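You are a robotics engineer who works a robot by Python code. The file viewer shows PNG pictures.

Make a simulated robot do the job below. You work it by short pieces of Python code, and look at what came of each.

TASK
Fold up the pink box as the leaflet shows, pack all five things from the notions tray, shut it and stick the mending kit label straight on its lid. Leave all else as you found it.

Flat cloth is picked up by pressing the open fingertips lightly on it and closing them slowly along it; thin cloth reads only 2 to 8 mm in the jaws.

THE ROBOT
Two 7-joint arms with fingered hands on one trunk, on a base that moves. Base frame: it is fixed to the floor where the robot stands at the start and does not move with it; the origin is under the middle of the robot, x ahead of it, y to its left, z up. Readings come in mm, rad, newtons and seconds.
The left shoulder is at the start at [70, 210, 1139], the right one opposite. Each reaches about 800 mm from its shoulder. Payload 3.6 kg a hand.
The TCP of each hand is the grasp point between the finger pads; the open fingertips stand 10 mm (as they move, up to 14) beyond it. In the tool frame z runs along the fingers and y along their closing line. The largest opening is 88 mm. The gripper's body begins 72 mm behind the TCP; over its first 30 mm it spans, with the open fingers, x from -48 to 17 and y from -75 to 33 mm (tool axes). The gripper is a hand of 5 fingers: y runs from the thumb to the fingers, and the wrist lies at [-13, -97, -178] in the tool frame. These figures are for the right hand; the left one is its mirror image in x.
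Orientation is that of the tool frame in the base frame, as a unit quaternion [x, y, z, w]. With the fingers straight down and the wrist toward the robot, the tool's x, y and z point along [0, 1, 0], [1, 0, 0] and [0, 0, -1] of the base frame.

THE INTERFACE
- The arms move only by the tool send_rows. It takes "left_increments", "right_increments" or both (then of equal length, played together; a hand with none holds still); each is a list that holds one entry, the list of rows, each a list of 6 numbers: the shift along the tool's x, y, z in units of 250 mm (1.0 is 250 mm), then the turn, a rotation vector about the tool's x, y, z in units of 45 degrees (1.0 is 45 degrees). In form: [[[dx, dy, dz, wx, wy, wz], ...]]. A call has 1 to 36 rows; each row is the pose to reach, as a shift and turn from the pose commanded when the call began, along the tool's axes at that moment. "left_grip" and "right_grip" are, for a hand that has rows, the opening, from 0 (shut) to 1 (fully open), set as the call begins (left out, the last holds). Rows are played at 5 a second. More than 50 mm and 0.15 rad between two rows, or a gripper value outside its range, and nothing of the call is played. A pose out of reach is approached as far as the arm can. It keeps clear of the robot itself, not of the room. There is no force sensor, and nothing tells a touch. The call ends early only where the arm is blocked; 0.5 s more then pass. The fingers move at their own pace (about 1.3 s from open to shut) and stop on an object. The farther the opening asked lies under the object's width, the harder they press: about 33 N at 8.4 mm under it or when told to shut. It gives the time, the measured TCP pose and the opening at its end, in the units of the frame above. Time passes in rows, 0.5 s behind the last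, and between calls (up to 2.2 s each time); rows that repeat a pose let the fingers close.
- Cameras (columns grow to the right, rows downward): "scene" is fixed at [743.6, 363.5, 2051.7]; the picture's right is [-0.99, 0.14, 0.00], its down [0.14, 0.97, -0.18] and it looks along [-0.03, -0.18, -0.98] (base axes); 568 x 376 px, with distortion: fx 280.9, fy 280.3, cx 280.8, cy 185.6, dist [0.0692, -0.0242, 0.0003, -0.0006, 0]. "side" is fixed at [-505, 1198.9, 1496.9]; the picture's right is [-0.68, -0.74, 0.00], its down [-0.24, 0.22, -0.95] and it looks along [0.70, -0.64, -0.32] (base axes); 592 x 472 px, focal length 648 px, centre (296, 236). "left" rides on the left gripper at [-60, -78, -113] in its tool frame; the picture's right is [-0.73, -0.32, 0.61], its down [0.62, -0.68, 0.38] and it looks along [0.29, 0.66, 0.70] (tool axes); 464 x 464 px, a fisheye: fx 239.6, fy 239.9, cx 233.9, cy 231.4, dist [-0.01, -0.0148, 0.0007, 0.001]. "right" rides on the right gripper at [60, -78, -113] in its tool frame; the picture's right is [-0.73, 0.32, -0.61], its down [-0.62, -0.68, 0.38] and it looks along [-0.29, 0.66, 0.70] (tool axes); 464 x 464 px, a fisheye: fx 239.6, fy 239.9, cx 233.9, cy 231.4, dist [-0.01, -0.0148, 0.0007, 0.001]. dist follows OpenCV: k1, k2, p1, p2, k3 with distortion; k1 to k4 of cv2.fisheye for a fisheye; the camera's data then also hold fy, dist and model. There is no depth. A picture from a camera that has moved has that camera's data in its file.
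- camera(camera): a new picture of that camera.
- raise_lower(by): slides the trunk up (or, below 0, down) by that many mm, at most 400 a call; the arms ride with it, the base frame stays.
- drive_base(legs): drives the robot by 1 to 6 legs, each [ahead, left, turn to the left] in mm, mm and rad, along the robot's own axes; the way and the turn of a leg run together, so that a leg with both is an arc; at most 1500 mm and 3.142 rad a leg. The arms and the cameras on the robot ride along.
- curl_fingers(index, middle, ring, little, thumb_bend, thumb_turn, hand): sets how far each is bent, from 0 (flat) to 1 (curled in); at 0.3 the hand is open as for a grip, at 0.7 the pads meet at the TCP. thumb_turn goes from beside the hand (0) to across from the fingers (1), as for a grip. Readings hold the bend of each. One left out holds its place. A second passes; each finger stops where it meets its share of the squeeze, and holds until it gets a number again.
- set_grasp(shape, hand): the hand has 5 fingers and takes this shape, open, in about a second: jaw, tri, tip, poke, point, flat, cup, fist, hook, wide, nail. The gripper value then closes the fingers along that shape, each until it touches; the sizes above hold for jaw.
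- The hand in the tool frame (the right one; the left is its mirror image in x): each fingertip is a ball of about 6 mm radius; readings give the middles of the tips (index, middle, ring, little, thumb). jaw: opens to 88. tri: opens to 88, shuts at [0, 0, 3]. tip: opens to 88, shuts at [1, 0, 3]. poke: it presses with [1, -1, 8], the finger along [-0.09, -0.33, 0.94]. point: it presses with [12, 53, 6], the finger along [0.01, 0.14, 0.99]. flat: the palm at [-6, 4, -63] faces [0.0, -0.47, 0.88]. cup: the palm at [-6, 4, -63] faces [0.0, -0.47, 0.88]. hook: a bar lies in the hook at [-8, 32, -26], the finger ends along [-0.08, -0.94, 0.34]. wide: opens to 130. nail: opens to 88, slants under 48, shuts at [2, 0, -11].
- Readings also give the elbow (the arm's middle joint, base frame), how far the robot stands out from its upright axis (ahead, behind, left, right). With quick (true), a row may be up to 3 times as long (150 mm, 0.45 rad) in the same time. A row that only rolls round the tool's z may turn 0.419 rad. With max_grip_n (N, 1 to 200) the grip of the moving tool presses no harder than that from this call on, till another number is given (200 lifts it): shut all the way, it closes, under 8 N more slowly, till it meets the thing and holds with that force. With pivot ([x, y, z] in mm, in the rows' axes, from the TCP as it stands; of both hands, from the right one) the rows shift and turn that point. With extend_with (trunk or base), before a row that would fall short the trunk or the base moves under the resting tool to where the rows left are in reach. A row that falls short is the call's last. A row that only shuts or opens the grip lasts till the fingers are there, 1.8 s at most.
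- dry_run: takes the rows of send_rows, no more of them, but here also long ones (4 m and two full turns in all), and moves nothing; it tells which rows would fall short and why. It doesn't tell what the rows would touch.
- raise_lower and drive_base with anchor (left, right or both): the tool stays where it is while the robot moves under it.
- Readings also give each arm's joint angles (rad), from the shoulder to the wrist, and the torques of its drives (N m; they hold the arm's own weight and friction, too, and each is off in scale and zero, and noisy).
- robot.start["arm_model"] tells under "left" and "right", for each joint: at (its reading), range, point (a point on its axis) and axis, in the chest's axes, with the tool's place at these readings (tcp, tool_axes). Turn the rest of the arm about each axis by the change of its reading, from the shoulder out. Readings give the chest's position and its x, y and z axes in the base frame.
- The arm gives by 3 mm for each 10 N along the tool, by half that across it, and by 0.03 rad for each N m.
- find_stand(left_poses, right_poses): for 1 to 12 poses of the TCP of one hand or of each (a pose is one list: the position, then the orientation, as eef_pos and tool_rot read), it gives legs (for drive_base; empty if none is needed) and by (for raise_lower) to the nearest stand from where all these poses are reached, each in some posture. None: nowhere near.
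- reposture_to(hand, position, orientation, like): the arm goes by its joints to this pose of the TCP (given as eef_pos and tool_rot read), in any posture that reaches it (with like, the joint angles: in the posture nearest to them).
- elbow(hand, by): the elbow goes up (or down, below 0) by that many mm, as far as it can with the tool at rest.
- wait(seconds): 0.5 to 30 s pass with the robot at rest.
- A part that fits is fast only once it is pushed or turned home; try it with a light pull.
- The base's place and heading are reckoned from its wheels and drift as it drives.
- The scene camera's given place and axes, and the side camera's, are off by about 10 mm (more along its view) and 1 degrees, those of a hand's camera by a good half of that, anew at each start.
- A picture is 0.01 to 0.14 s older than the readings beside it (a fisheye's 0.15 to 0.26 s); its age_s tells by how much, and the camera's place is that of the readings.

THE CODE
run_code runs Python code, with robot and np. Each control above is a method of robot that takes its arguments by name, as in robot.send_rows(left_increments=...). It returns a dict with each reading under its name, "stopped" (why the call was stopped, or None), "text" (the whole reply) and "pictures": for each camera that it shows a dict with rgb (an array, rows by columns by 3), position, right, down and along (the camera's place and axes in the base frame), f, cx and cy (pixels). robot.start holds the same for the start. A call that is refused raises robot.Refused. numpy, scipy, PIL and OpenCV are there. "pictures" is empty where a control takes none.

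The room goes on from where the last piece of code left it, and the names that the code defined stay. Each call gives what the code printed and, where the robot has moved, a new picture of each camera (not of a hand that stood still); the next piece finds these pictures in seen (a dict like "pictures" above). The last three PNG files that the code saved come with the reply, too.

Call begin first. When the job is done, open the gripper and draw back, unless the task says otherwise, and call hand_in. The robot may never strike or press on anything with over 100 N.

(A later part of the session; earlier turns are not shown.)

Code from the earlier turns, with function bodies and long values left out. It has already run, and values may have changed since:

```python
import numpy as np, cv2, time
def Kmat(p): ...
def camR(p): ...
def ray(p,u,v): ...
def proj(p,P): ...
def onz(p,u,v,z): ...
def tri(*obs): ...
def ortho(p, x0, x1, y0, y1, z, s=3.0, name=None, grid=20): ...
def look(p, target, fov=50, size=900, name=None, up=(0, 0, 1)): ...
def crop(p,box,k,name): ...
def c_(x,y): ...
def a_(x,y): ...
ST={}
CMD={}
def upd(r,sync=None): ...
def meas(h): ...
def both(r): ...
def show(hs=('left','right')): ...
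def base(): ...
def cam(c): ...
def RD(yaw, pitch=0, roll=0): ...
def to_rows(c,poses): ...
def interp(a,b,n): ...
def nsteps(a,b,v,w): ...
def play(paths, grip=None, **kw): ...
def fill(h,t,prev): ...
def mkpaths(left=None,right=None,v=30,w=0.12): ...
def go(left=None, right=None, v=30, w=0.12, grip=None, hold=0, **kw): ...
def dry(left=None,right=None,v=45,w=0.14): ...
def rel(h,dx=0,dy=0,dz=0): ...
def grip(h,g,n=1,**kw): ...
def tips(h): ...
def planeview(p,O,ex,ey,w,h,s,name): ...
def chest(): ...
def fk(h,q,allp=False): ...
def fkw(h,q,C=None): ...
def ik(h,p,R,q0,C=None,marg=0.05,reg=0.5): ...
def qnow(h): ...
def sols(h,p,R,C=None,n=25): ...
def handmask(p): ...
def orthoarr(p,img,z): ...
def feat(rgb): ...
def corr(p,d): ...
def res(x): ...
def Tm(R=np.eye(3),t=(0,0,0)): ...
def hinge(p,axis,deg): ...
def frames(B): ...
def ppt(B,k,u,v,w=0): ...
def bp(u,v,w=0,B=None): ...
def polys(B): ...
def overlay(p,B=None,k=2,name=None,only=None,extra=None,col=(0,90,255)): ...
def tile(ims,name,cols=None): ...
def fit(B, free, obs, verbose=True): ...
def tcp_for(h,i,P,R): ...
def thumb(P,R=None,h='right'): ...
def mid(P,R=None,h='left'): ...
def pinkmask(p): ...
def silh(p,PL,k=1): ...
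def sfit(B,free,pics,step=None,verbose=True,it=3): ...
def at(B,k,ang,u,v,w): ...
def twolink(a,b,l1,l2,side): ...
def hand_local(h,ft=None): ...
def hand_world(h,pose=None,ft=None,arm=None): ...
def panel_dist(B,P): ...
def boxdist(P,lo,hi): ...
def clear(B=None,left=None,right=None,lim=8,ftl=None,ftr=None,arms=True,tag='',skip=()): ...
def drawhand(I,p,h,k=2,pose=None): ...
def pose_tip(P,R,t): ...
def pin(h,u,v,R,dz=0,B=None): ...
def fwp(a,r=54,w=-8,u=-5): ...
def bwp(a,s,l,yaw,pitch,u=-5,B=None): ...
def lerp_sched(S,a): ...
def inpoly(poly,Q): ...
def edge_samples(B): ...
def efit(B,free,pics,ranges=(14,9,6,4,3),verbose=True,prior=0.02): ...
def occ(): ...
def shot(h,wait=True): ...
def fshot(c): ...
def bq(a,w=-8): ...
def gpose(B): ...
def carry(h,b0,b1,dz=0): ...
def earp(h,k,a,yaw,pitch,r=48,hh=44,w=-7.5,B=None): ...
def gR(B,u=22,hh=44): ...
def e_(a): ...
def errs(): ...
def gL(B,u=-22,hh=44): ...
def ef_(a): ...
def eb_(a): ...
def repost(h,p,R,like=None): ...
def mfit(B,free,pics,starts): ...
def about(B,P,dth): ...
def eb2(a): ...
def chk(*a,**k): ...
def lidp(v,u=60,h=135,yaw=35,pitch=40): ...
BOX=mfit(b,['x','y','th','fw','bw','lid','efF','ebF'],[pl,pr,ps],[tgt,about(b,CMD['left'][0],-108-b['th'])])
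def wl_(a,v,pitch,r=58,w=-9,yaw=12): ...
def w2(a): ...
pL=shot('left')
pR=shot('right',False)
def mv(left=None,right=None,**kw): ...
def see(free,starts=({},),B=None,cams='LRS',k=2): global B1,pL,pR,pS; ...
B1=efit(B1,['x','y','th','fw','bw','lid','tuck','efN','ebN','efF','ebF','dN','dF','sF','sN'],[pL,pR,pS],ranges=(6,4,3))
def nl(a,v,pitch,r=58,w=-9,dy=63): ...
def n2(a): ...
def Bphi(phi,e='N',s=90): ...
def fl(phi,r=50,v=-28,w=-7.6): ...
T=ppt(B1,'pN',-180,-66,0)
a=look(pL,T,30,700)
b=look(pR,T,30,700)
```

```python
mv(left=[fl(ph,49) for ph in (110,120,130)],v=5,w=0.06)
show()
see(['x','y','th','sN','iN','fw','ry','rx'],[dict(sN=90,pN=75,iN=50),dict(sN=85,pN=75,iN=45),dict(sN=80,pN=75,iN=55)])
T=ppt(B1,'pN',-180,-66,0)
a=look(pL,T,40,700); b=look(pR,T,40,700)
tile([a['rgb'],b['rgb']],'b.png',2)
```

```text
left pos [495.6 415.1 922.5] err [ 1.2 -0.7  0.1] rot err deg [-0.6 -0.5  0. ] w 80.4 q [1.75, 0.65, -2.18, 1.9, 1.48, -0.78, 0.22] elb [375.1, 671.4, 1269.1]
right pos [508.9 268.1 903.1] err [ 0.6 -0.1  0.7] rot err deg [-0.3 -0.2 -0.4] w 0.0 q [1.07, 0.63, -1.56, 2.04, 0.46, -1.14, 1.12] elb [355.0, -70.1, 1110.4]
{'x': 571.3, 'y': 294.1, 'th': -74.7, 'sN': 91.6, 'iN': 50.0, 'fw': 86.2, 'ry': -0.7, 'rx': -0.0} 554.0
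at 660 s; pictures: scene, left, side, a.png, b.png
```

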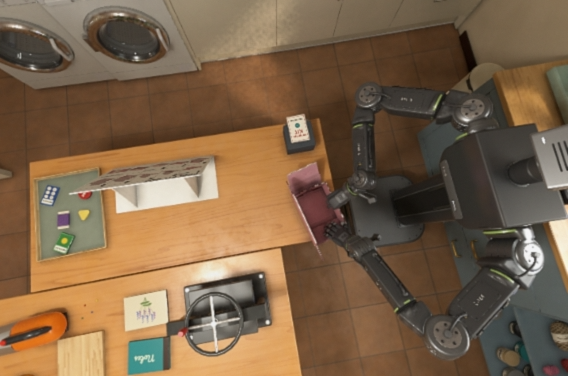

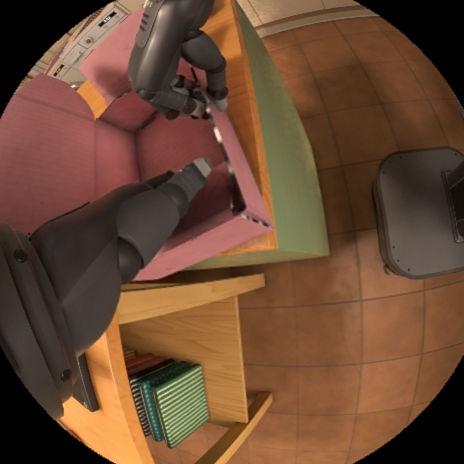

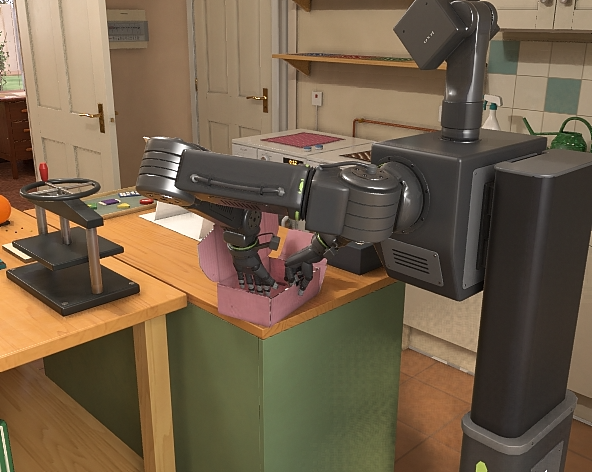

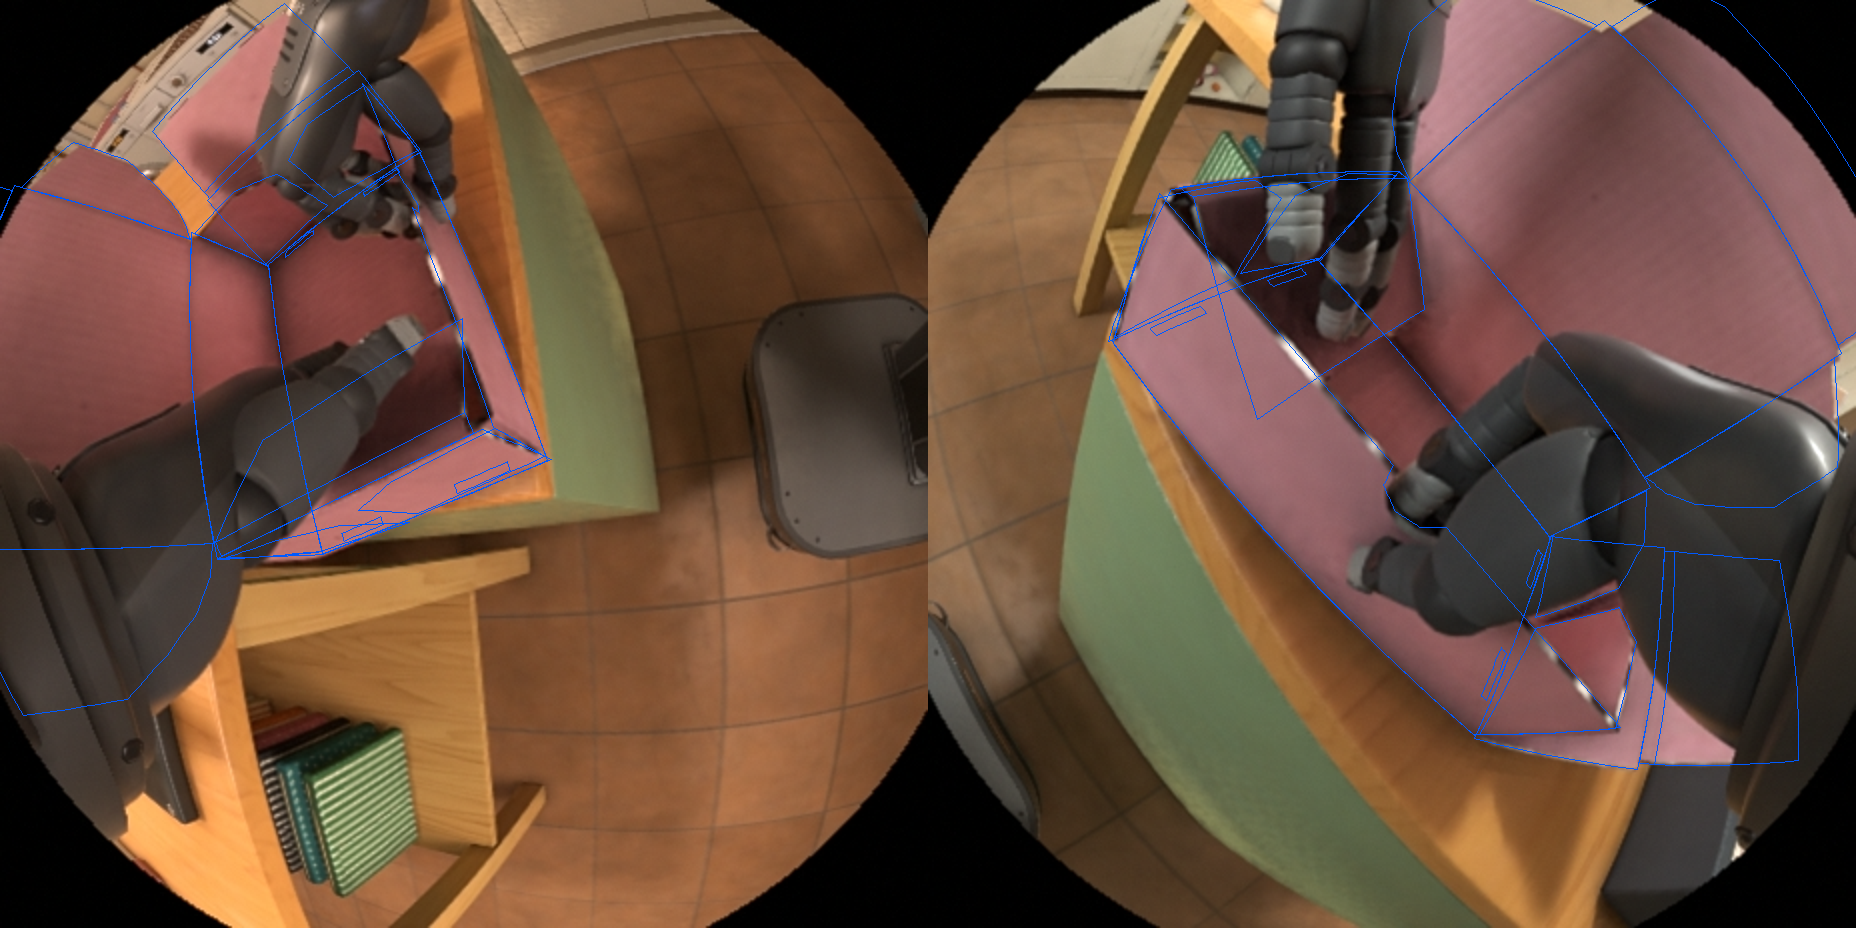

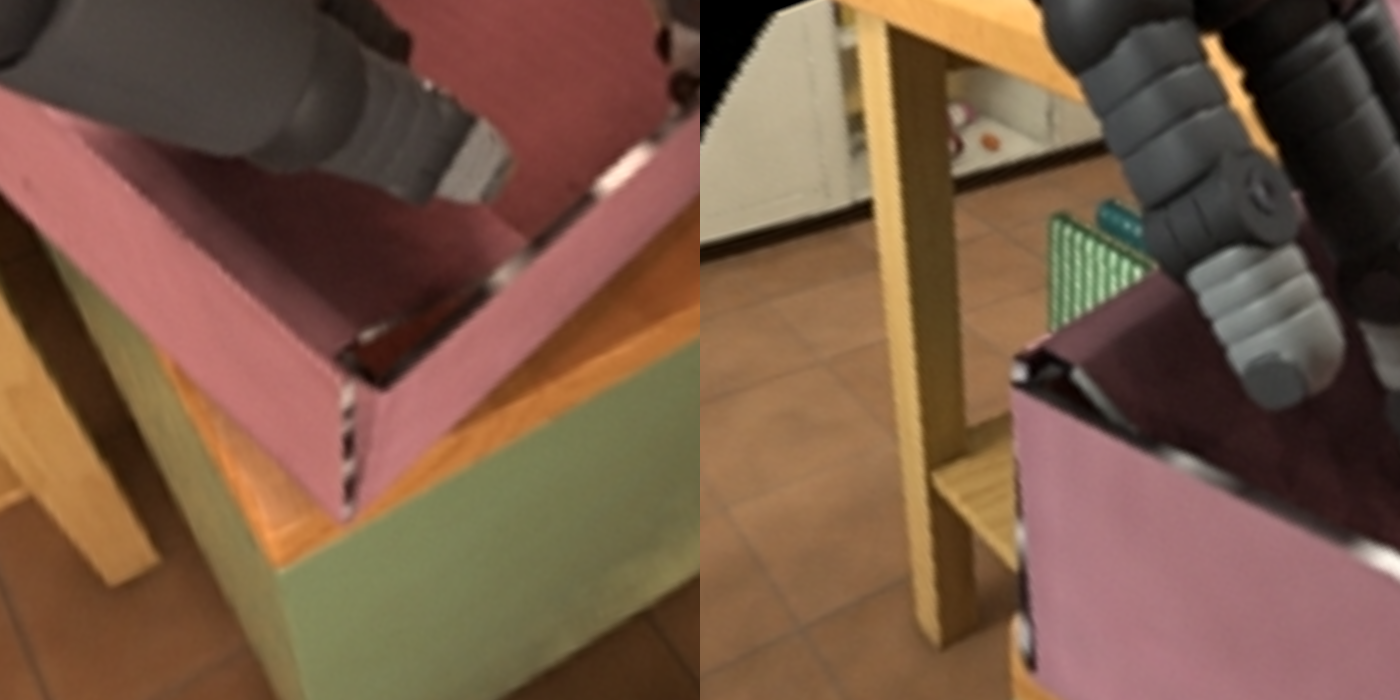

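```python
pe=fl(60,49)
W=[fl(110,49),fl(90,49),fl(75,49),pe,fl(40,49),(fl(40,49)[0]+np.array([-18,50,25]),fl(40,49)[1])]
up=(bp(-135,-8,165),RD(BOX['th']+5,12))
if mv(left=W,v=8,w=0.08):
    see(['x','y','th','sN','pN','iN','fw'],[dict(sN=62,pN=50,iN=30),dict(sN=65,pN=55,iN=35),dict(sN=60,pN=45,iN=25)])
    clear(B1,left=up,skip=('fw',))
show()
```

```text
{'x': 571.9, 'y': 292.4, 'th': -74.1, 'sN': 65.3, 'pN': 84.8, 'iN': -6.8, 'fw': 86.4} 672.0
 hands 98 (ixT/palm) 
left pos [470.6 478.8 972.1] err [ 0.4  0.9 -0.4] rot err deg [-0.1 -0.1 -0.3] w 80.4 q [1.8, 1.29, -2.2, 2.22, 1.44, -0.37, -0.1] elb [226.5, 790.8, 1237.0]
right pos [508.6 268.4 903. ] err [0.3 0.2 0.6] rot err deg [-0.2 -0.1 -0.4] w 0.0 q [1.08, 0.63, -1.56, 2.05, 0.48, -1.15, 1.11] elb [355.6, -74.2, 1104.7]
at 665 s; pictures: scene, left, side, a.png
```

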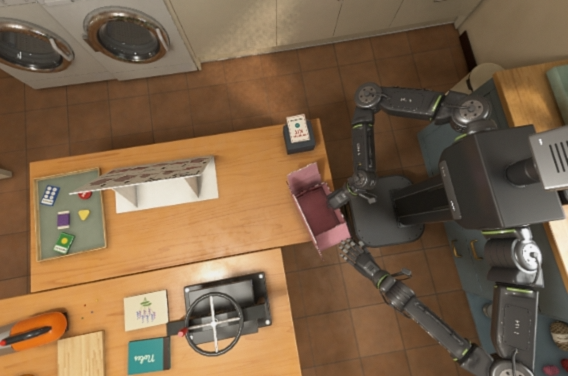

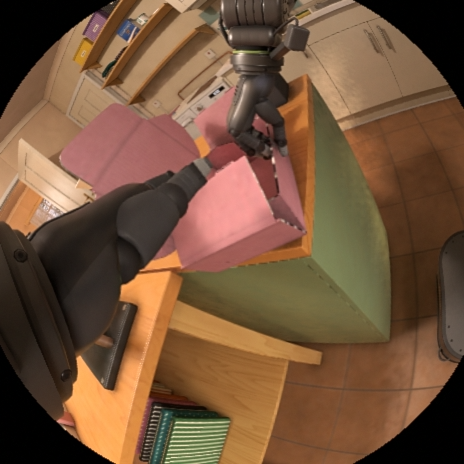

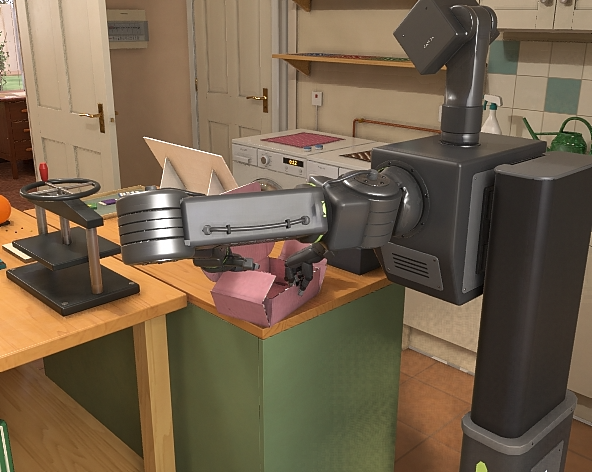

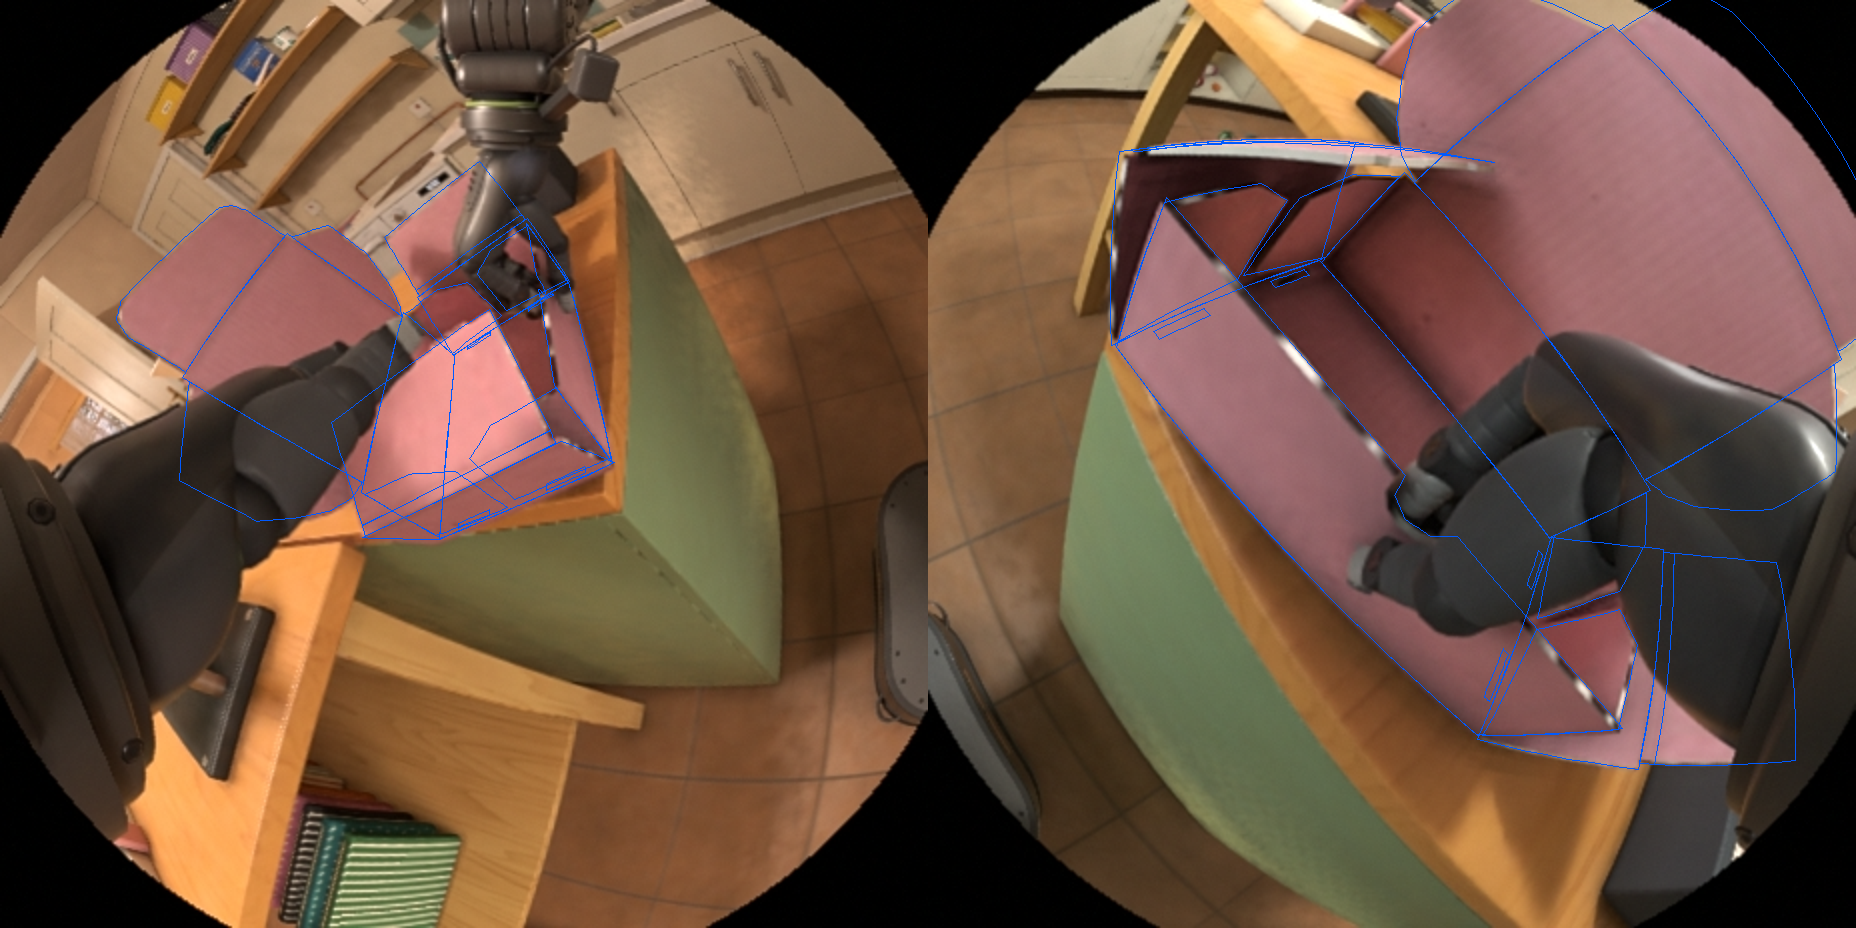

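```python
upd(robot.set_grasp(shape='jaw',hand='left'))
BOX.update({k:B1[k] for k in ('x','y','th','fw')}); BOX.update(sN=65,pN=48,iN=30)
JO=np.array([[5,49,2],[-9,50,3],[-23,50,0],[-36,48,-16],[0,-50,1.]]); JS=np.array([[5,6,3],[-9,6,3],[-23,6,0],[-36,8,-10],[0,-7,3.]])
def jft(h,g):
    f=JS+(JO-JS)*g
    return f*[-1,1,1] if h=='left' else f
def jw(phi,r,pitch,D,e='N',s=90,v=0,w=-7.6):
    sg=-1 if e=='N' else 1; h='left' if e=='N' else 'right'; g=float(np.clip((D-12)/88,0,1))
    R=RD(BOX['th']+(0 if e=='N' else 180),pitch); f=jft(h,g)
    pose=pose_tip(ppt(Bphi(phi,e,s),'i'+e,sg*(183.2+r),v,w),R,f[1])
    return pose,g,f
def sh_(P):
    T=frames(BOX)['base']; q=(np.atleast_2d(P)-T[:3,3])@T[:3,:3]; return q
SEQ=[(78,44,32,100,65,-22),(78,44,32,100,65,-7.6),(80,44,32,100,90,-7.6),(95,44,28,92,90,-7.6),(110,44,22,76,90,-7.6),(122,44,17,62,90,-7.6),(135,44,12,54,90,-7.6),(148,44,7,46,90,-7.6),(160,44,3,38,90,-7.6),(170,44,0,30,90,-7.6),(180,44,0,22,90,-7.6)]
for ph,r,pt,D,s,w in SEQ:
    pose,g,f=jw(ph,r,pt,D,'N',s,0,w); q=sh_(pose[0]+pose[1].apply(f))
    clear(Bphi(ph,'N',s),left=pose,ftl=f,skip=('fw',),tag=f'{ph} g={g:.2f} mid {q[1].round(0)} th {q[4].round(0)}')
d=dry(left=[jw(ph,r,pt,D,'N',s,0,w)[0] for ph,r,pt,D,s,w in SEQ])
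print(ST['left_fingertips'])
```

```text
78 g=1.00 mid [-112.   -0.  114.] th [-198.   -9.   63.] hands 103 (ixT/ix0) 
78 g=1.00 mid [-104.   -0.  103.] th [-189.   -9.   52.] hands 95 (ixT/ix0) L-iN:mdT=0,ixT=1,rgT=3
80 g=1.00 mid [-60.   0.  91.] th [-146.   -9.   39.] hands 54 (ixT/ix1) L-iN:mdT=0,ixT=1,rgT=3
95 g=0.91 mid [-57.   0.  79.] th [-139.   -9.   37.] hands 49 (ixT/ix1) L-iN:mdT=0,ixT=0,rgT=3
110 g=0.73 mid [-57.  -0.  66.] th [-128.   -9.   39.] hands 48 (ix3/ix1) L-iN:mdT=0,ixT=0,rgT=2
122 g=0.57 mid [-59.   0.  57.] th [-119.   -9.   40.] hands 45 (ix2/ix1) L-efN:thT=5 | L-sN:thT=5 | L-iN:ixT=0,mdT=0,rgT=2
135 g=0.48 mid [-63.  -0.  47.] th [-117.   -9.   37.] hands 45 (ix2/ix1) L-efN:thT=3 | L-sN:thT=3 | L-iN:ixT=0,mdT=0,rgT=2
148 g=0.39 mid [-70.   0.  39.] th [-116.   -9.   34.] hands 50 (ix2/ix1) L-efN:thT=2,th2=8 | L-sN:thT=3 | L-iN:ixT=0,mdT=0,rgT=1
160 g=0.30 mid [-77.   0.  33.] th [-116.   -9.   31.] hands 52 (ix1/ix1) L-efN:thT=2,th2=7 | L-sN:thT=2,th2=8 | L-iN:ixT=0,mdT=0,rgT=1
170 g=0.20 mid [-84.   0.  29.] th [-115.   -9.   29.] hands 55 (ix1/ix1) L-efN:thT=1,th2=6 | L-ebN:thT=8 | L-sN:thT=1,th2=7 | L-iN:ixT=0,mdT=0,rgT=1
180 g=0.11 mid [-92.   0.  26.] th [-115.   -9.   27.] hands 60 (ix1/ix1) L-efN:thT=0,th2=6 | L-ebN:thT=7 | L-sN:thT=1,th2=6 | L-iN:ixT=0,rgT=0,mdT=0
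every row is in reach
left fingertips at the last pose, as now bent (base frame): [[545.0, 340.0, 891.0], [559.0, 343.0, 890.0], [572.0, 346.0, 893.0], [584.0, 354.0, 908.0], [522.0, 437.0, 892.0]]
[[-5.1, 49.8, 2.5], [9.3, 50.9, 3.7], [23.1, 54.7, -0.9], [38.4, 51.2, -19.4], [-8.3, -43.8, 3.3]]
at 667 s; pictures: scene, left, side
```

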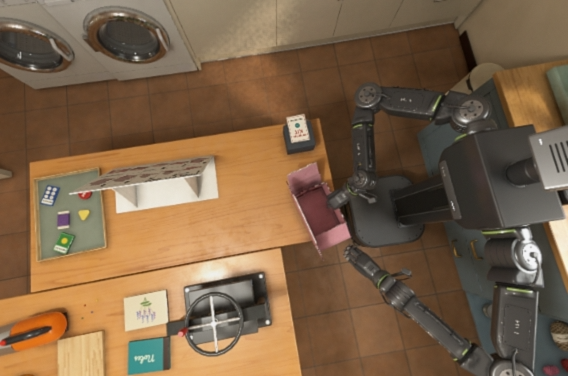

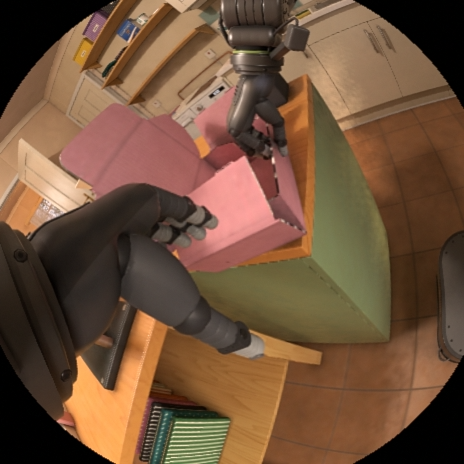

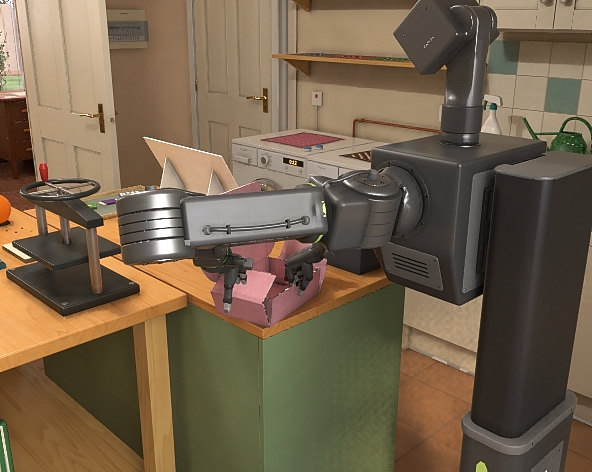

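```python
SEQ=[(78,44,32,100,65,-22),(78,44,32,100,65,-7.6),(80,44,32,100,90,-7.6),(95,44,28,90,90,-7.6),(110,44,22,72,90,-7.6),(122,44,17,58,90,-7.6),(135,44,12,51,90,-7.6),(148,44,7,43.5,90,-7.6),(160,44,3,35.5,90,-7.6),(170,44,0,28,90,-7.6),(180,44,0,20,90,-7.6)]
def runseq(S,e,v=5,vv=0):
    h='left' if e=='N' else 'right'
    for ph,r,pt,D,s,w in S:
        pose,g,f=jw(ph,r,pt,D,e,s,vv,w)
        if not mv(**{h:[pose]},v=(15 if w<-10 else v),w=0.08,grip={h:g},max_grip_n=25): return False
        q=sh_(tips(h)); print(ph,'mid',q[1].round(1),'th',q[4].round(1),'err',(meas(h)[0]-CMD[h][0]).round(1),'g',ST[h+'_grip_width'])
    return True
runseq(SEQ[:7],'N')
show()
see(['x','y','th','sN','iN','fw','ry','rx'],[dict(sN=90,pN=80,iN=55),dict(sN=85,pN=80,iN=50)])
T=ppt(B1,'pN',-180,-66,0)
a=look(pL,T,50,700); b=look(pR,T,50,700)
tile([a['rgb'],b['rgb']],'b.png',2)
```

```text
78 mid [-113.2    1.1  116.7] th [-199.    -7.9   63.5] err [1.2 0.9 1.6] g 86.0
78 mid [-103.2    1.7  104. ] th [-189.5   -7.1   51.5] err [2.1 0.  0.7] g 86.0
80 mid [-59.3   0.3  91.3] th [-145.4   -8.5   38.4] err [ 0.8 -0.4 -0. ] g 86.0
95 mid [-71.7   2.2  71.7] th [-115.3   -8.3   47.2] err [1.5 2.  0.7] g 25.9
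110 mid [-59.5  -0.   66.7] th [-119.8   -8.7   42.6] err [ 0.2 -0.5  1.7] g 54.7
122 mid [-54.3   1.2  61.2] th [-117.1   -7.7   40.8] err [1.1 0.5 2. ] g 52.0
135 mid [-59.7   1.1  50.5] th [-116.2   -7.7   39.9] err [1.1 0.5 1.9] g 43.7
left pos [540.  375.9 909.9] err [1.1 0.5 1.9] rot err deg [-0.2 -0.1  0.2] w 43.7 q [1.42, 0.82, -1.91, 1.74, 2.03, -0.4, -0.82] elb [342.6, 709.8, 1183.4]
right pos [508.7 268.5 902.9] err [0.4 0.3 0.5] rot err deg [-0.3 -0.2 -0.4] w 0.0 q [1.09, 0.63, -1.55, 2.06, 0.48, -1.15, 1.11] elb [353.1, -76.8, 1104.3]
{'x': 571.9, 'y': 294.9, 'th': -74.3, 'sN': 88.6, 'iN': 56.0, 'fw': 85.3, 'ry': 0.3, 'rx': 0.1} 584.0
at 677 s; pictures: scene, left, side, a.png, b.png
```

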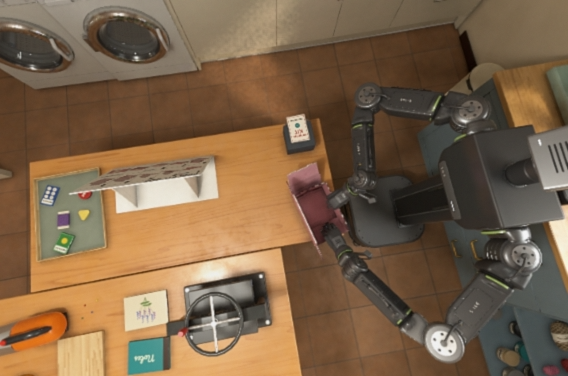

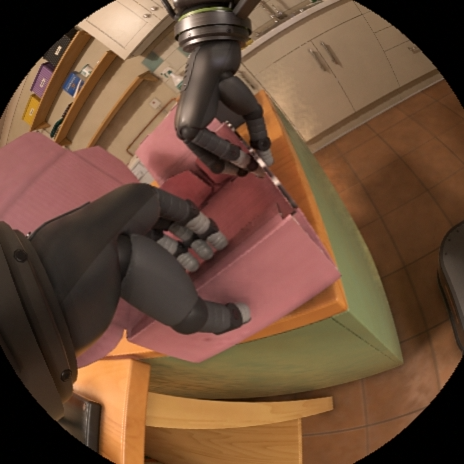

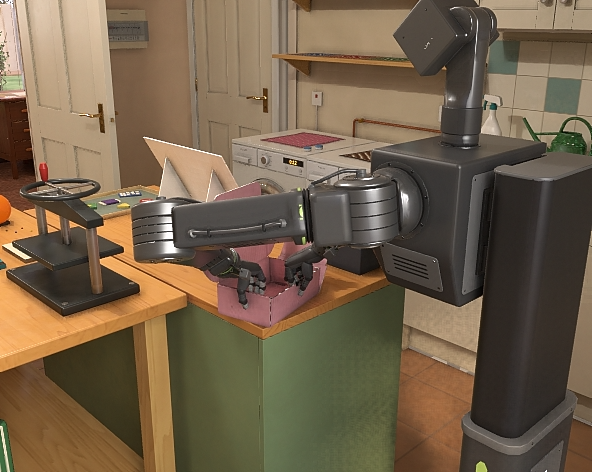

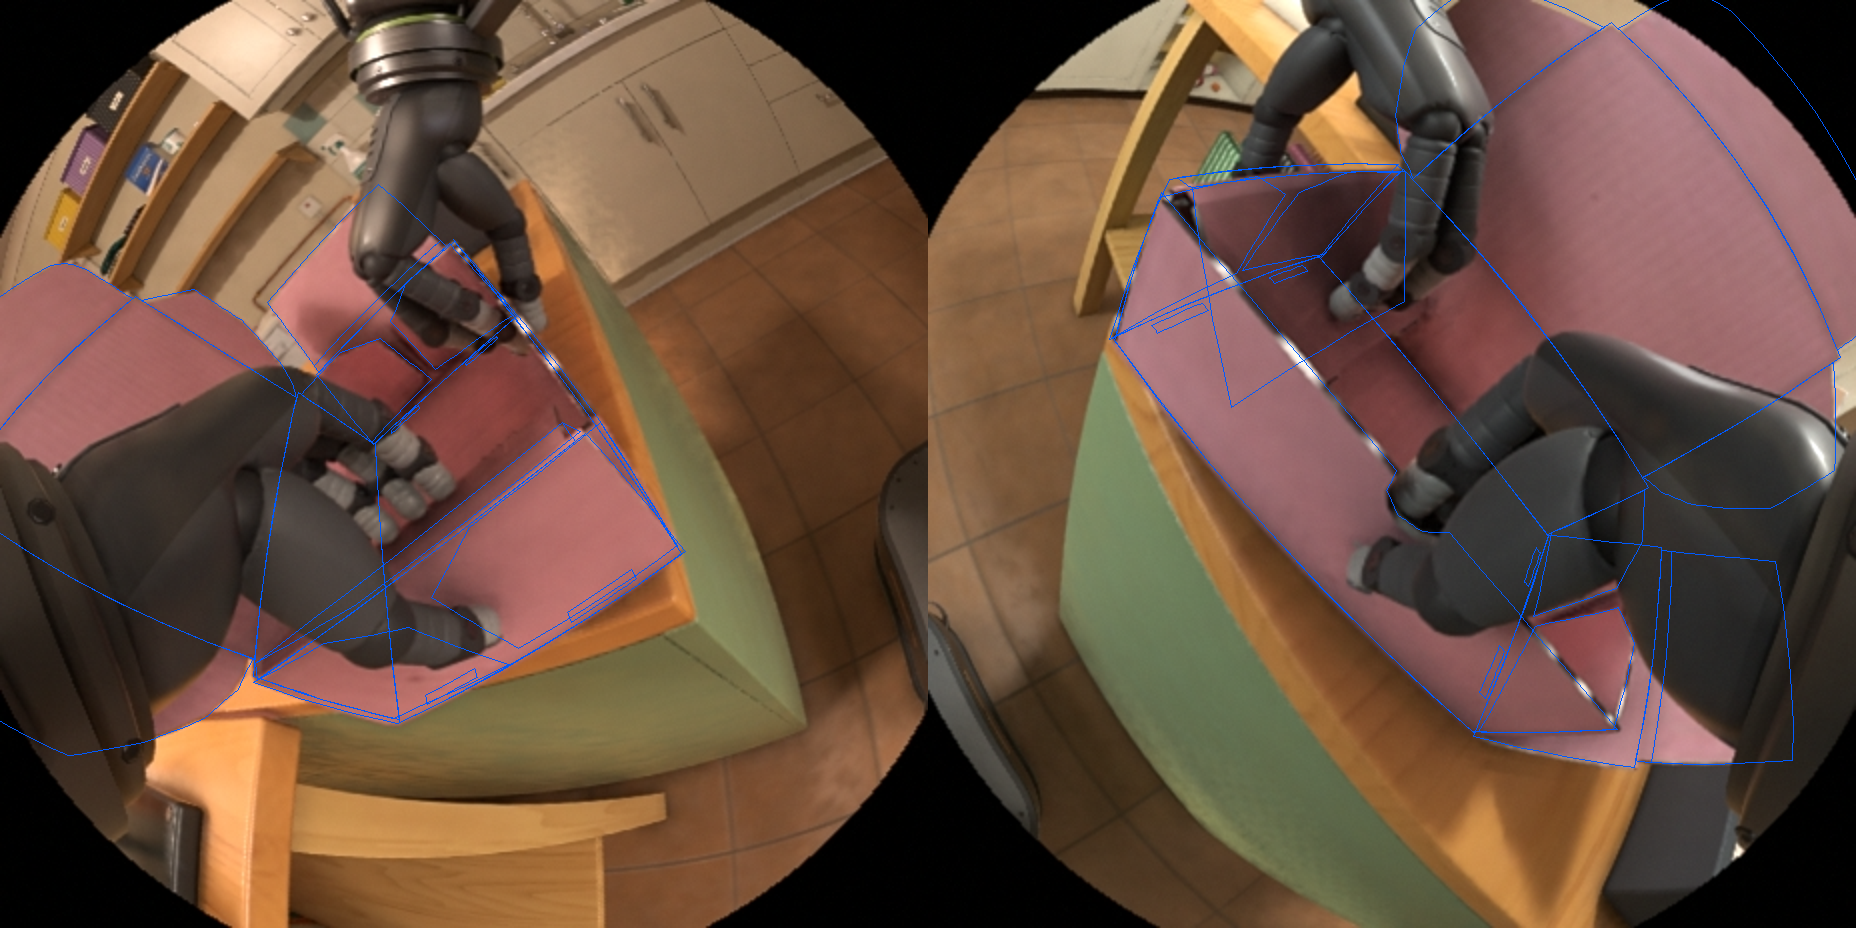

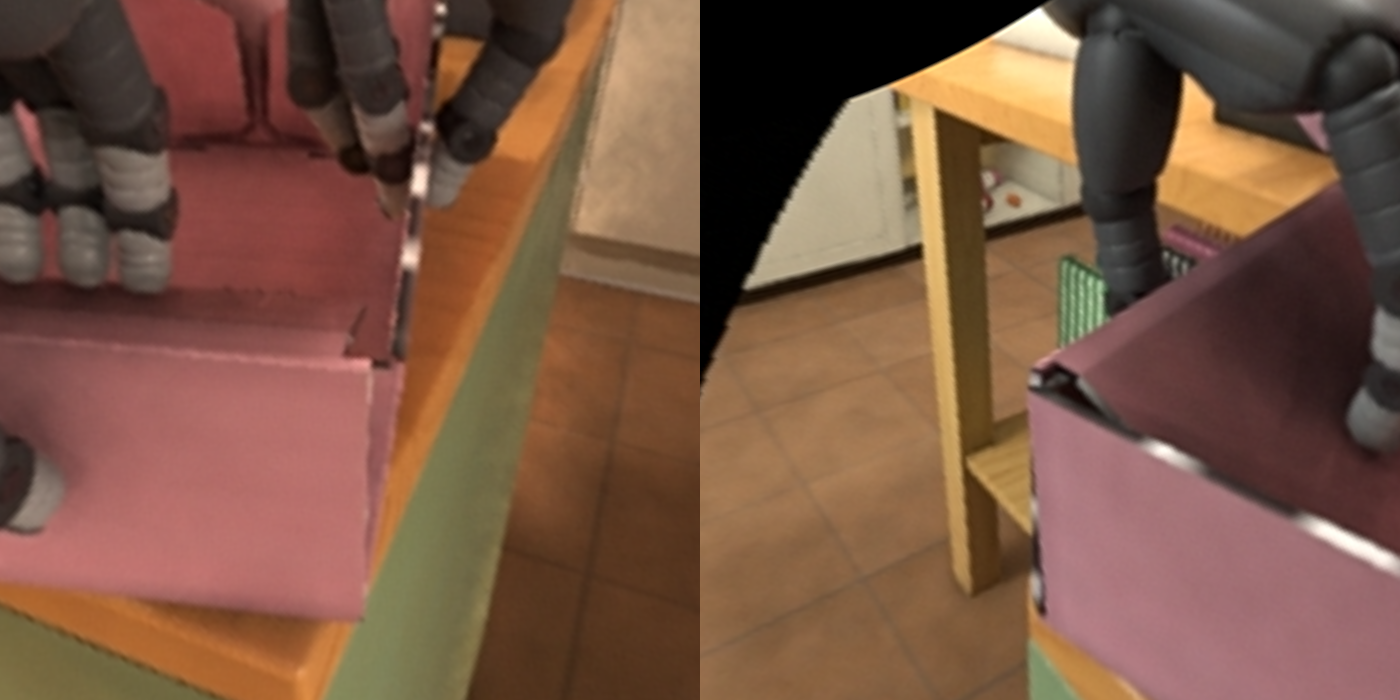

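```python
runseq(SEQ[7:],'N',v=4)
show()
see(['x','y','th','sN','iN','fw','ry','rx'],[dict(sN=90,pN=90,iN=88),dict(sN=88,pN=90,iN=75)])
T=ppt(B1,'base',-100,0,35)
a=look(pL,T,70,800); b=look(pR,T,60,800)
tile([a['rgb'],b['rgb']],'b.png',2)
```

```text
148 mid [-65.7   1.   42.1] th [-116.2   -8.2   36.8] err [0.5 0.5 1.9] g 38.1
160 mid [-81.    2.6  34.7] th [-112.3   -6.9   34.5] err [1.9 3.  0.6] g 25.7
170 mid [-83.7   1.6  34.1] th [-111.9   -7.8   34.8] err [1.3 0.8 4.5] g 18.2
180 mid [-85.9   1.6  33.1] th [-114.1   -7.9   34.7] err [ 1.6 -0.4  6. ] g 17.6
left pos [537.  387.3 898.5] err [ 1.6 -0.4  6. ] rot err deg [-0.7 -0.6 -0. ] w 17.6 q [1.58, 0.73, -2.07, 1.74, 1.86, -0.46, -0.56] elb [361.4, 690.5, 1212.8]
right pos [507.4 269.4 904.1] err [-0.9  1.2  1.7] rot err deg [-0.2 -0.1 -0.5] w 0.0 q [1.09, 0.63, -1.55, 2.06, 0.48, -1.15, 1.11] elb [353.1, -76.8, 1104.3]
{'x': 570.6, 'y': 292.8, 'th': -75.3, 'sN': 89.4, 'iN': -289.1, 'fw': 86.0, 'ry': -0.1, 'rx': 0.2} 585.0
at 682 s; pictures: scene, left, side, a.png, b.png
```

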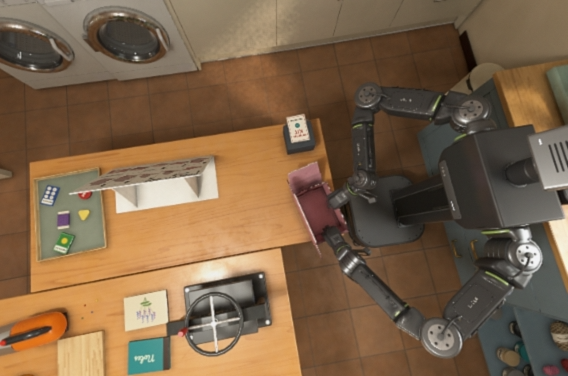

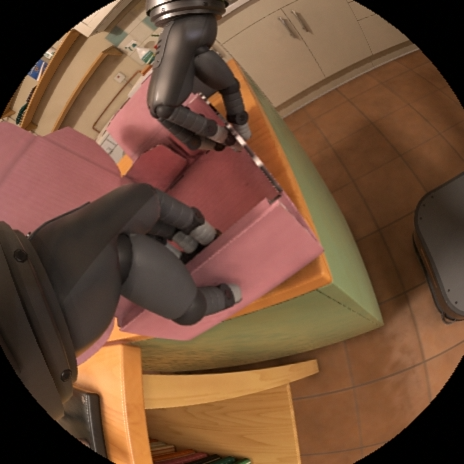

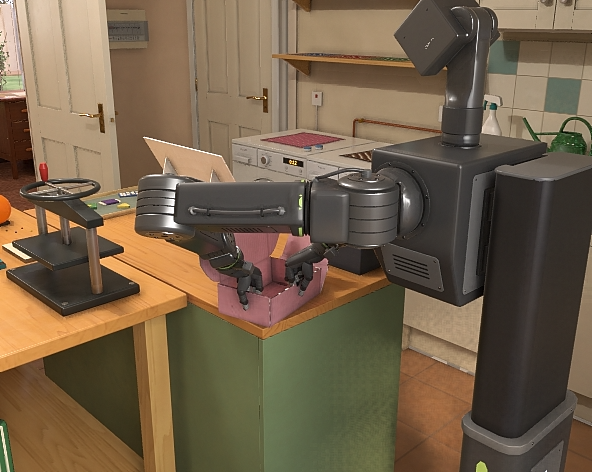

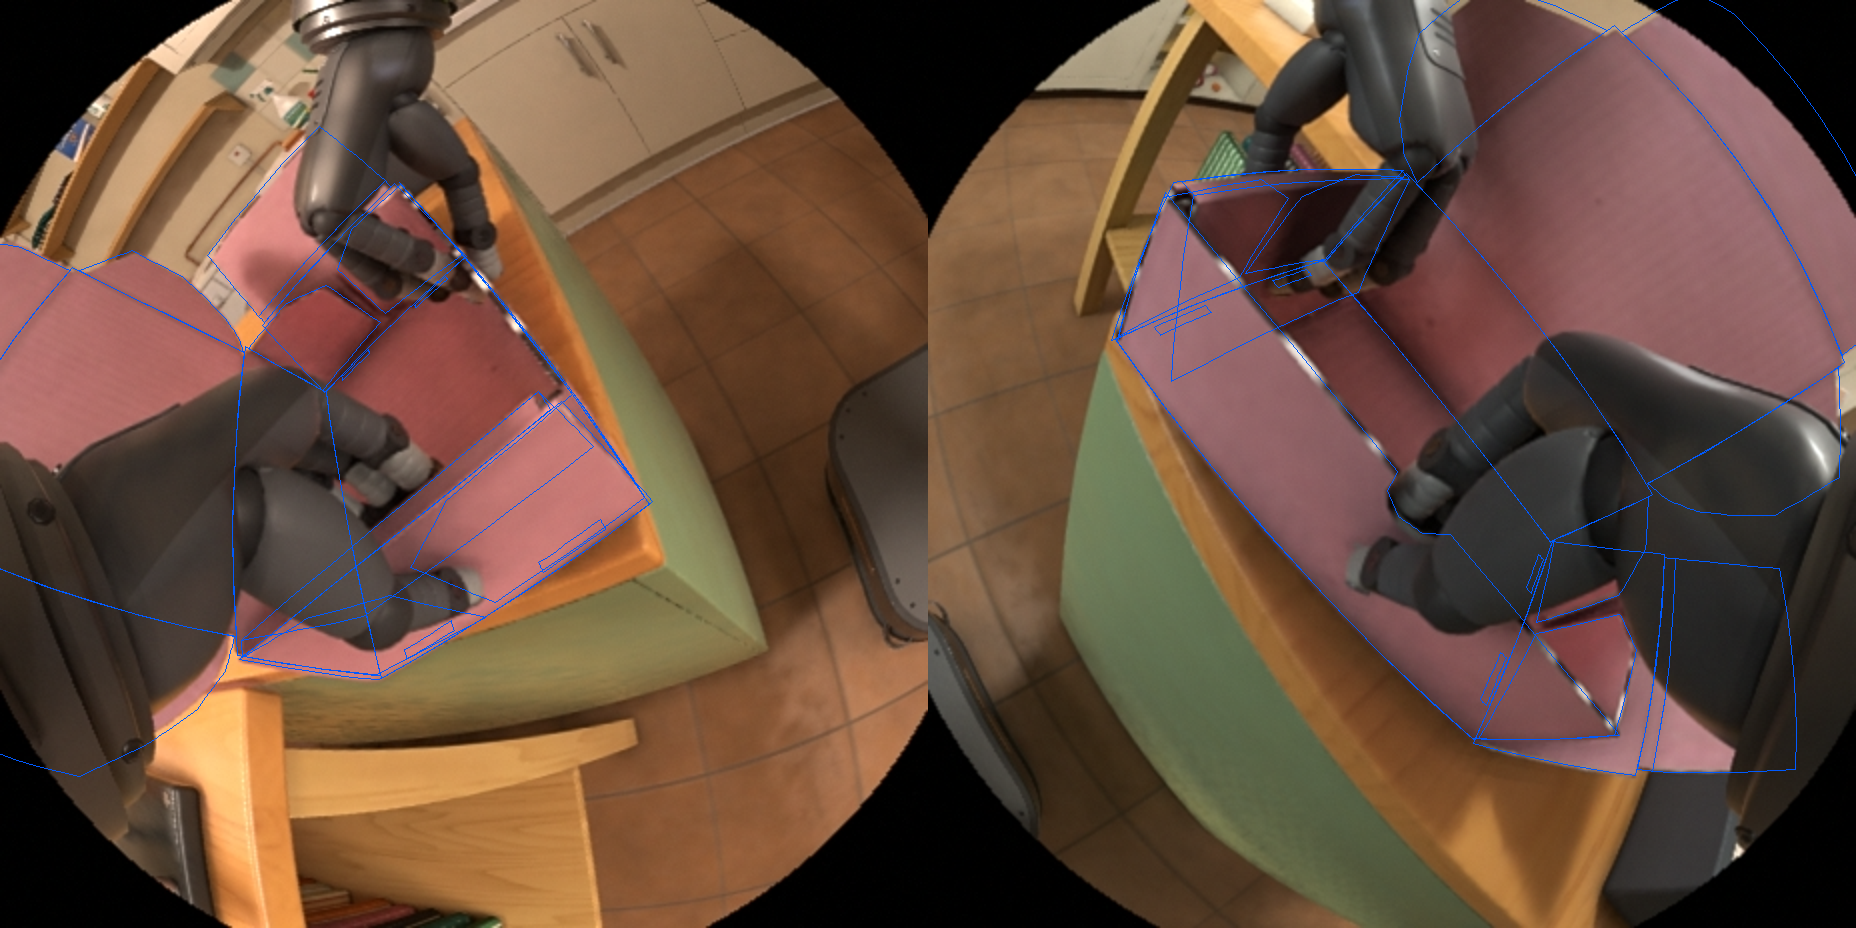

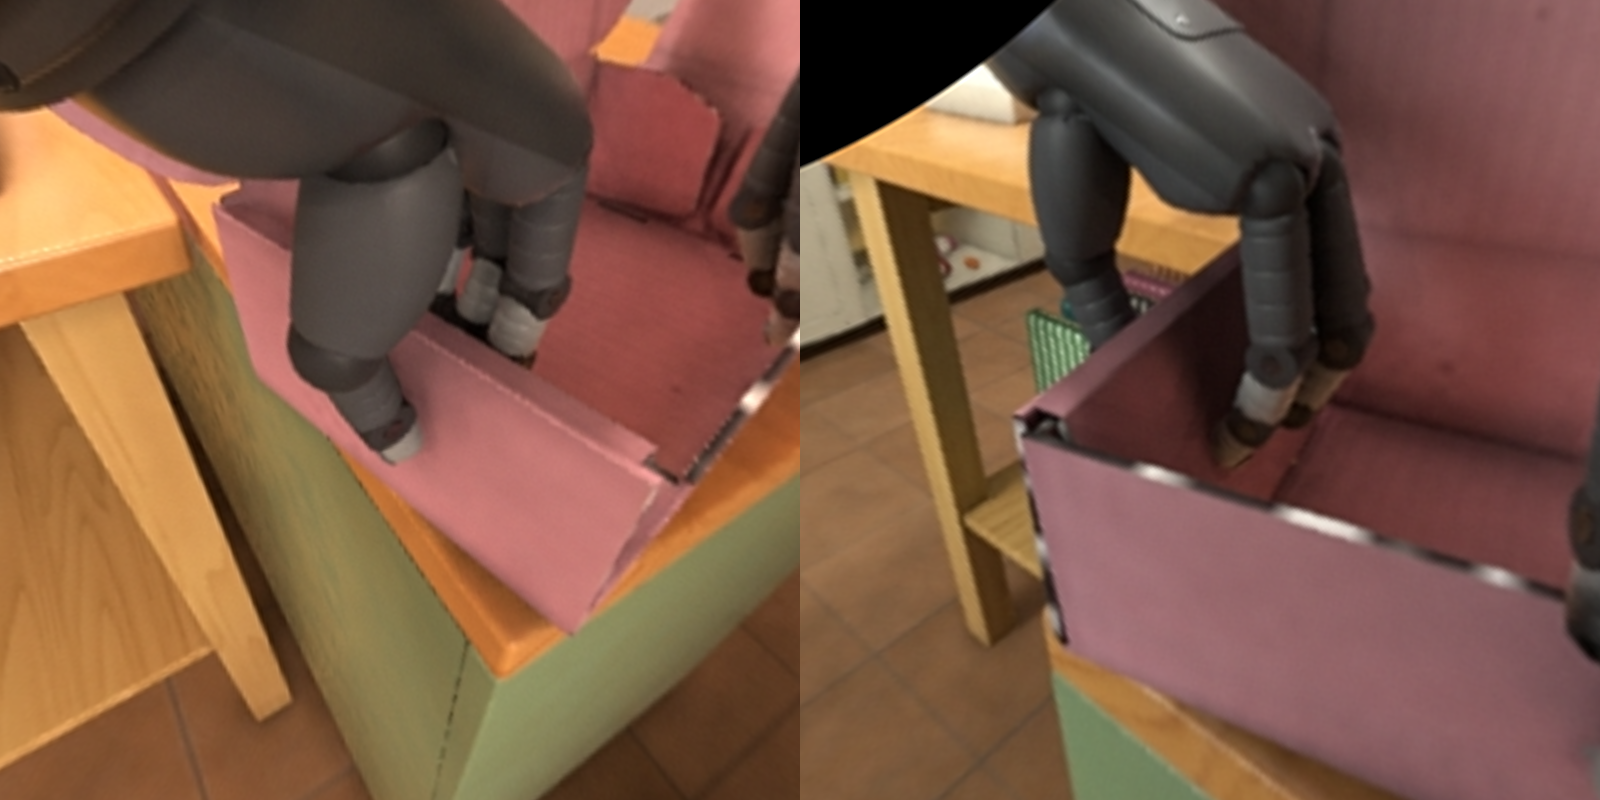

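```python
mv(left=[rel('left',dz=6)],v=3)
print((meas('left')[0]-CMD['left'][0]).round(1),ST['left_grip_width'])
grip('left',0,3,max_grip_n=25)
q=sh_(tips('left')); print(q.round(1)); show()
see(['x','y','th','sN','fw','ry','rx'],[dict(sN=90,pN=90,iN=88),dict(sN=88,pN=90,iN=80)])
T=ppt(B1,'base',-100,0,35)
a=look(pL,T,70,800); b=look(pR,T,45,800)
tile([a['rgb'],b['rgb']],'b.png',2)
```

```text
[ 0.4 -0.9  1.8] 16.4
[[ -86.7  -14.7   34.2]
 [ -85.7    0.2   34.8]
 [ -85.8   13.6   37.2]
 [ -89.8   26.    48. ]
 [-113.    -8.8   35.4]]
left pos [535.7 386.8 900.3] err [ 0.3 -0.9  1.8] rot err deg [-0.7 -0.2 -0.3] w 16.1 q [1.58, 0.73, -2.07, 1.74, 1.86, -0.47, -0.56] elb [361.1, 689.1, 1217.3]
right pos [507.3 269.9 904.1] err [-1.   1.7  1.7] rot err deg [-0.2 -0.1 -0.2] w 0.0 q [1.09, 0.63, -1.56, 2.06, 0.48, -1.15, 1.11] elb [353.1, -76.8, 1104.3]
{'x': 569.5, 'y': 295.9, 'th': -75.0, 'sN': 92.6, 'fw': 86.1, 'ry': 0.7, 'rx': -0.0} 576.0
at 684 s; pictures: scene, side, a.png, b.png
```

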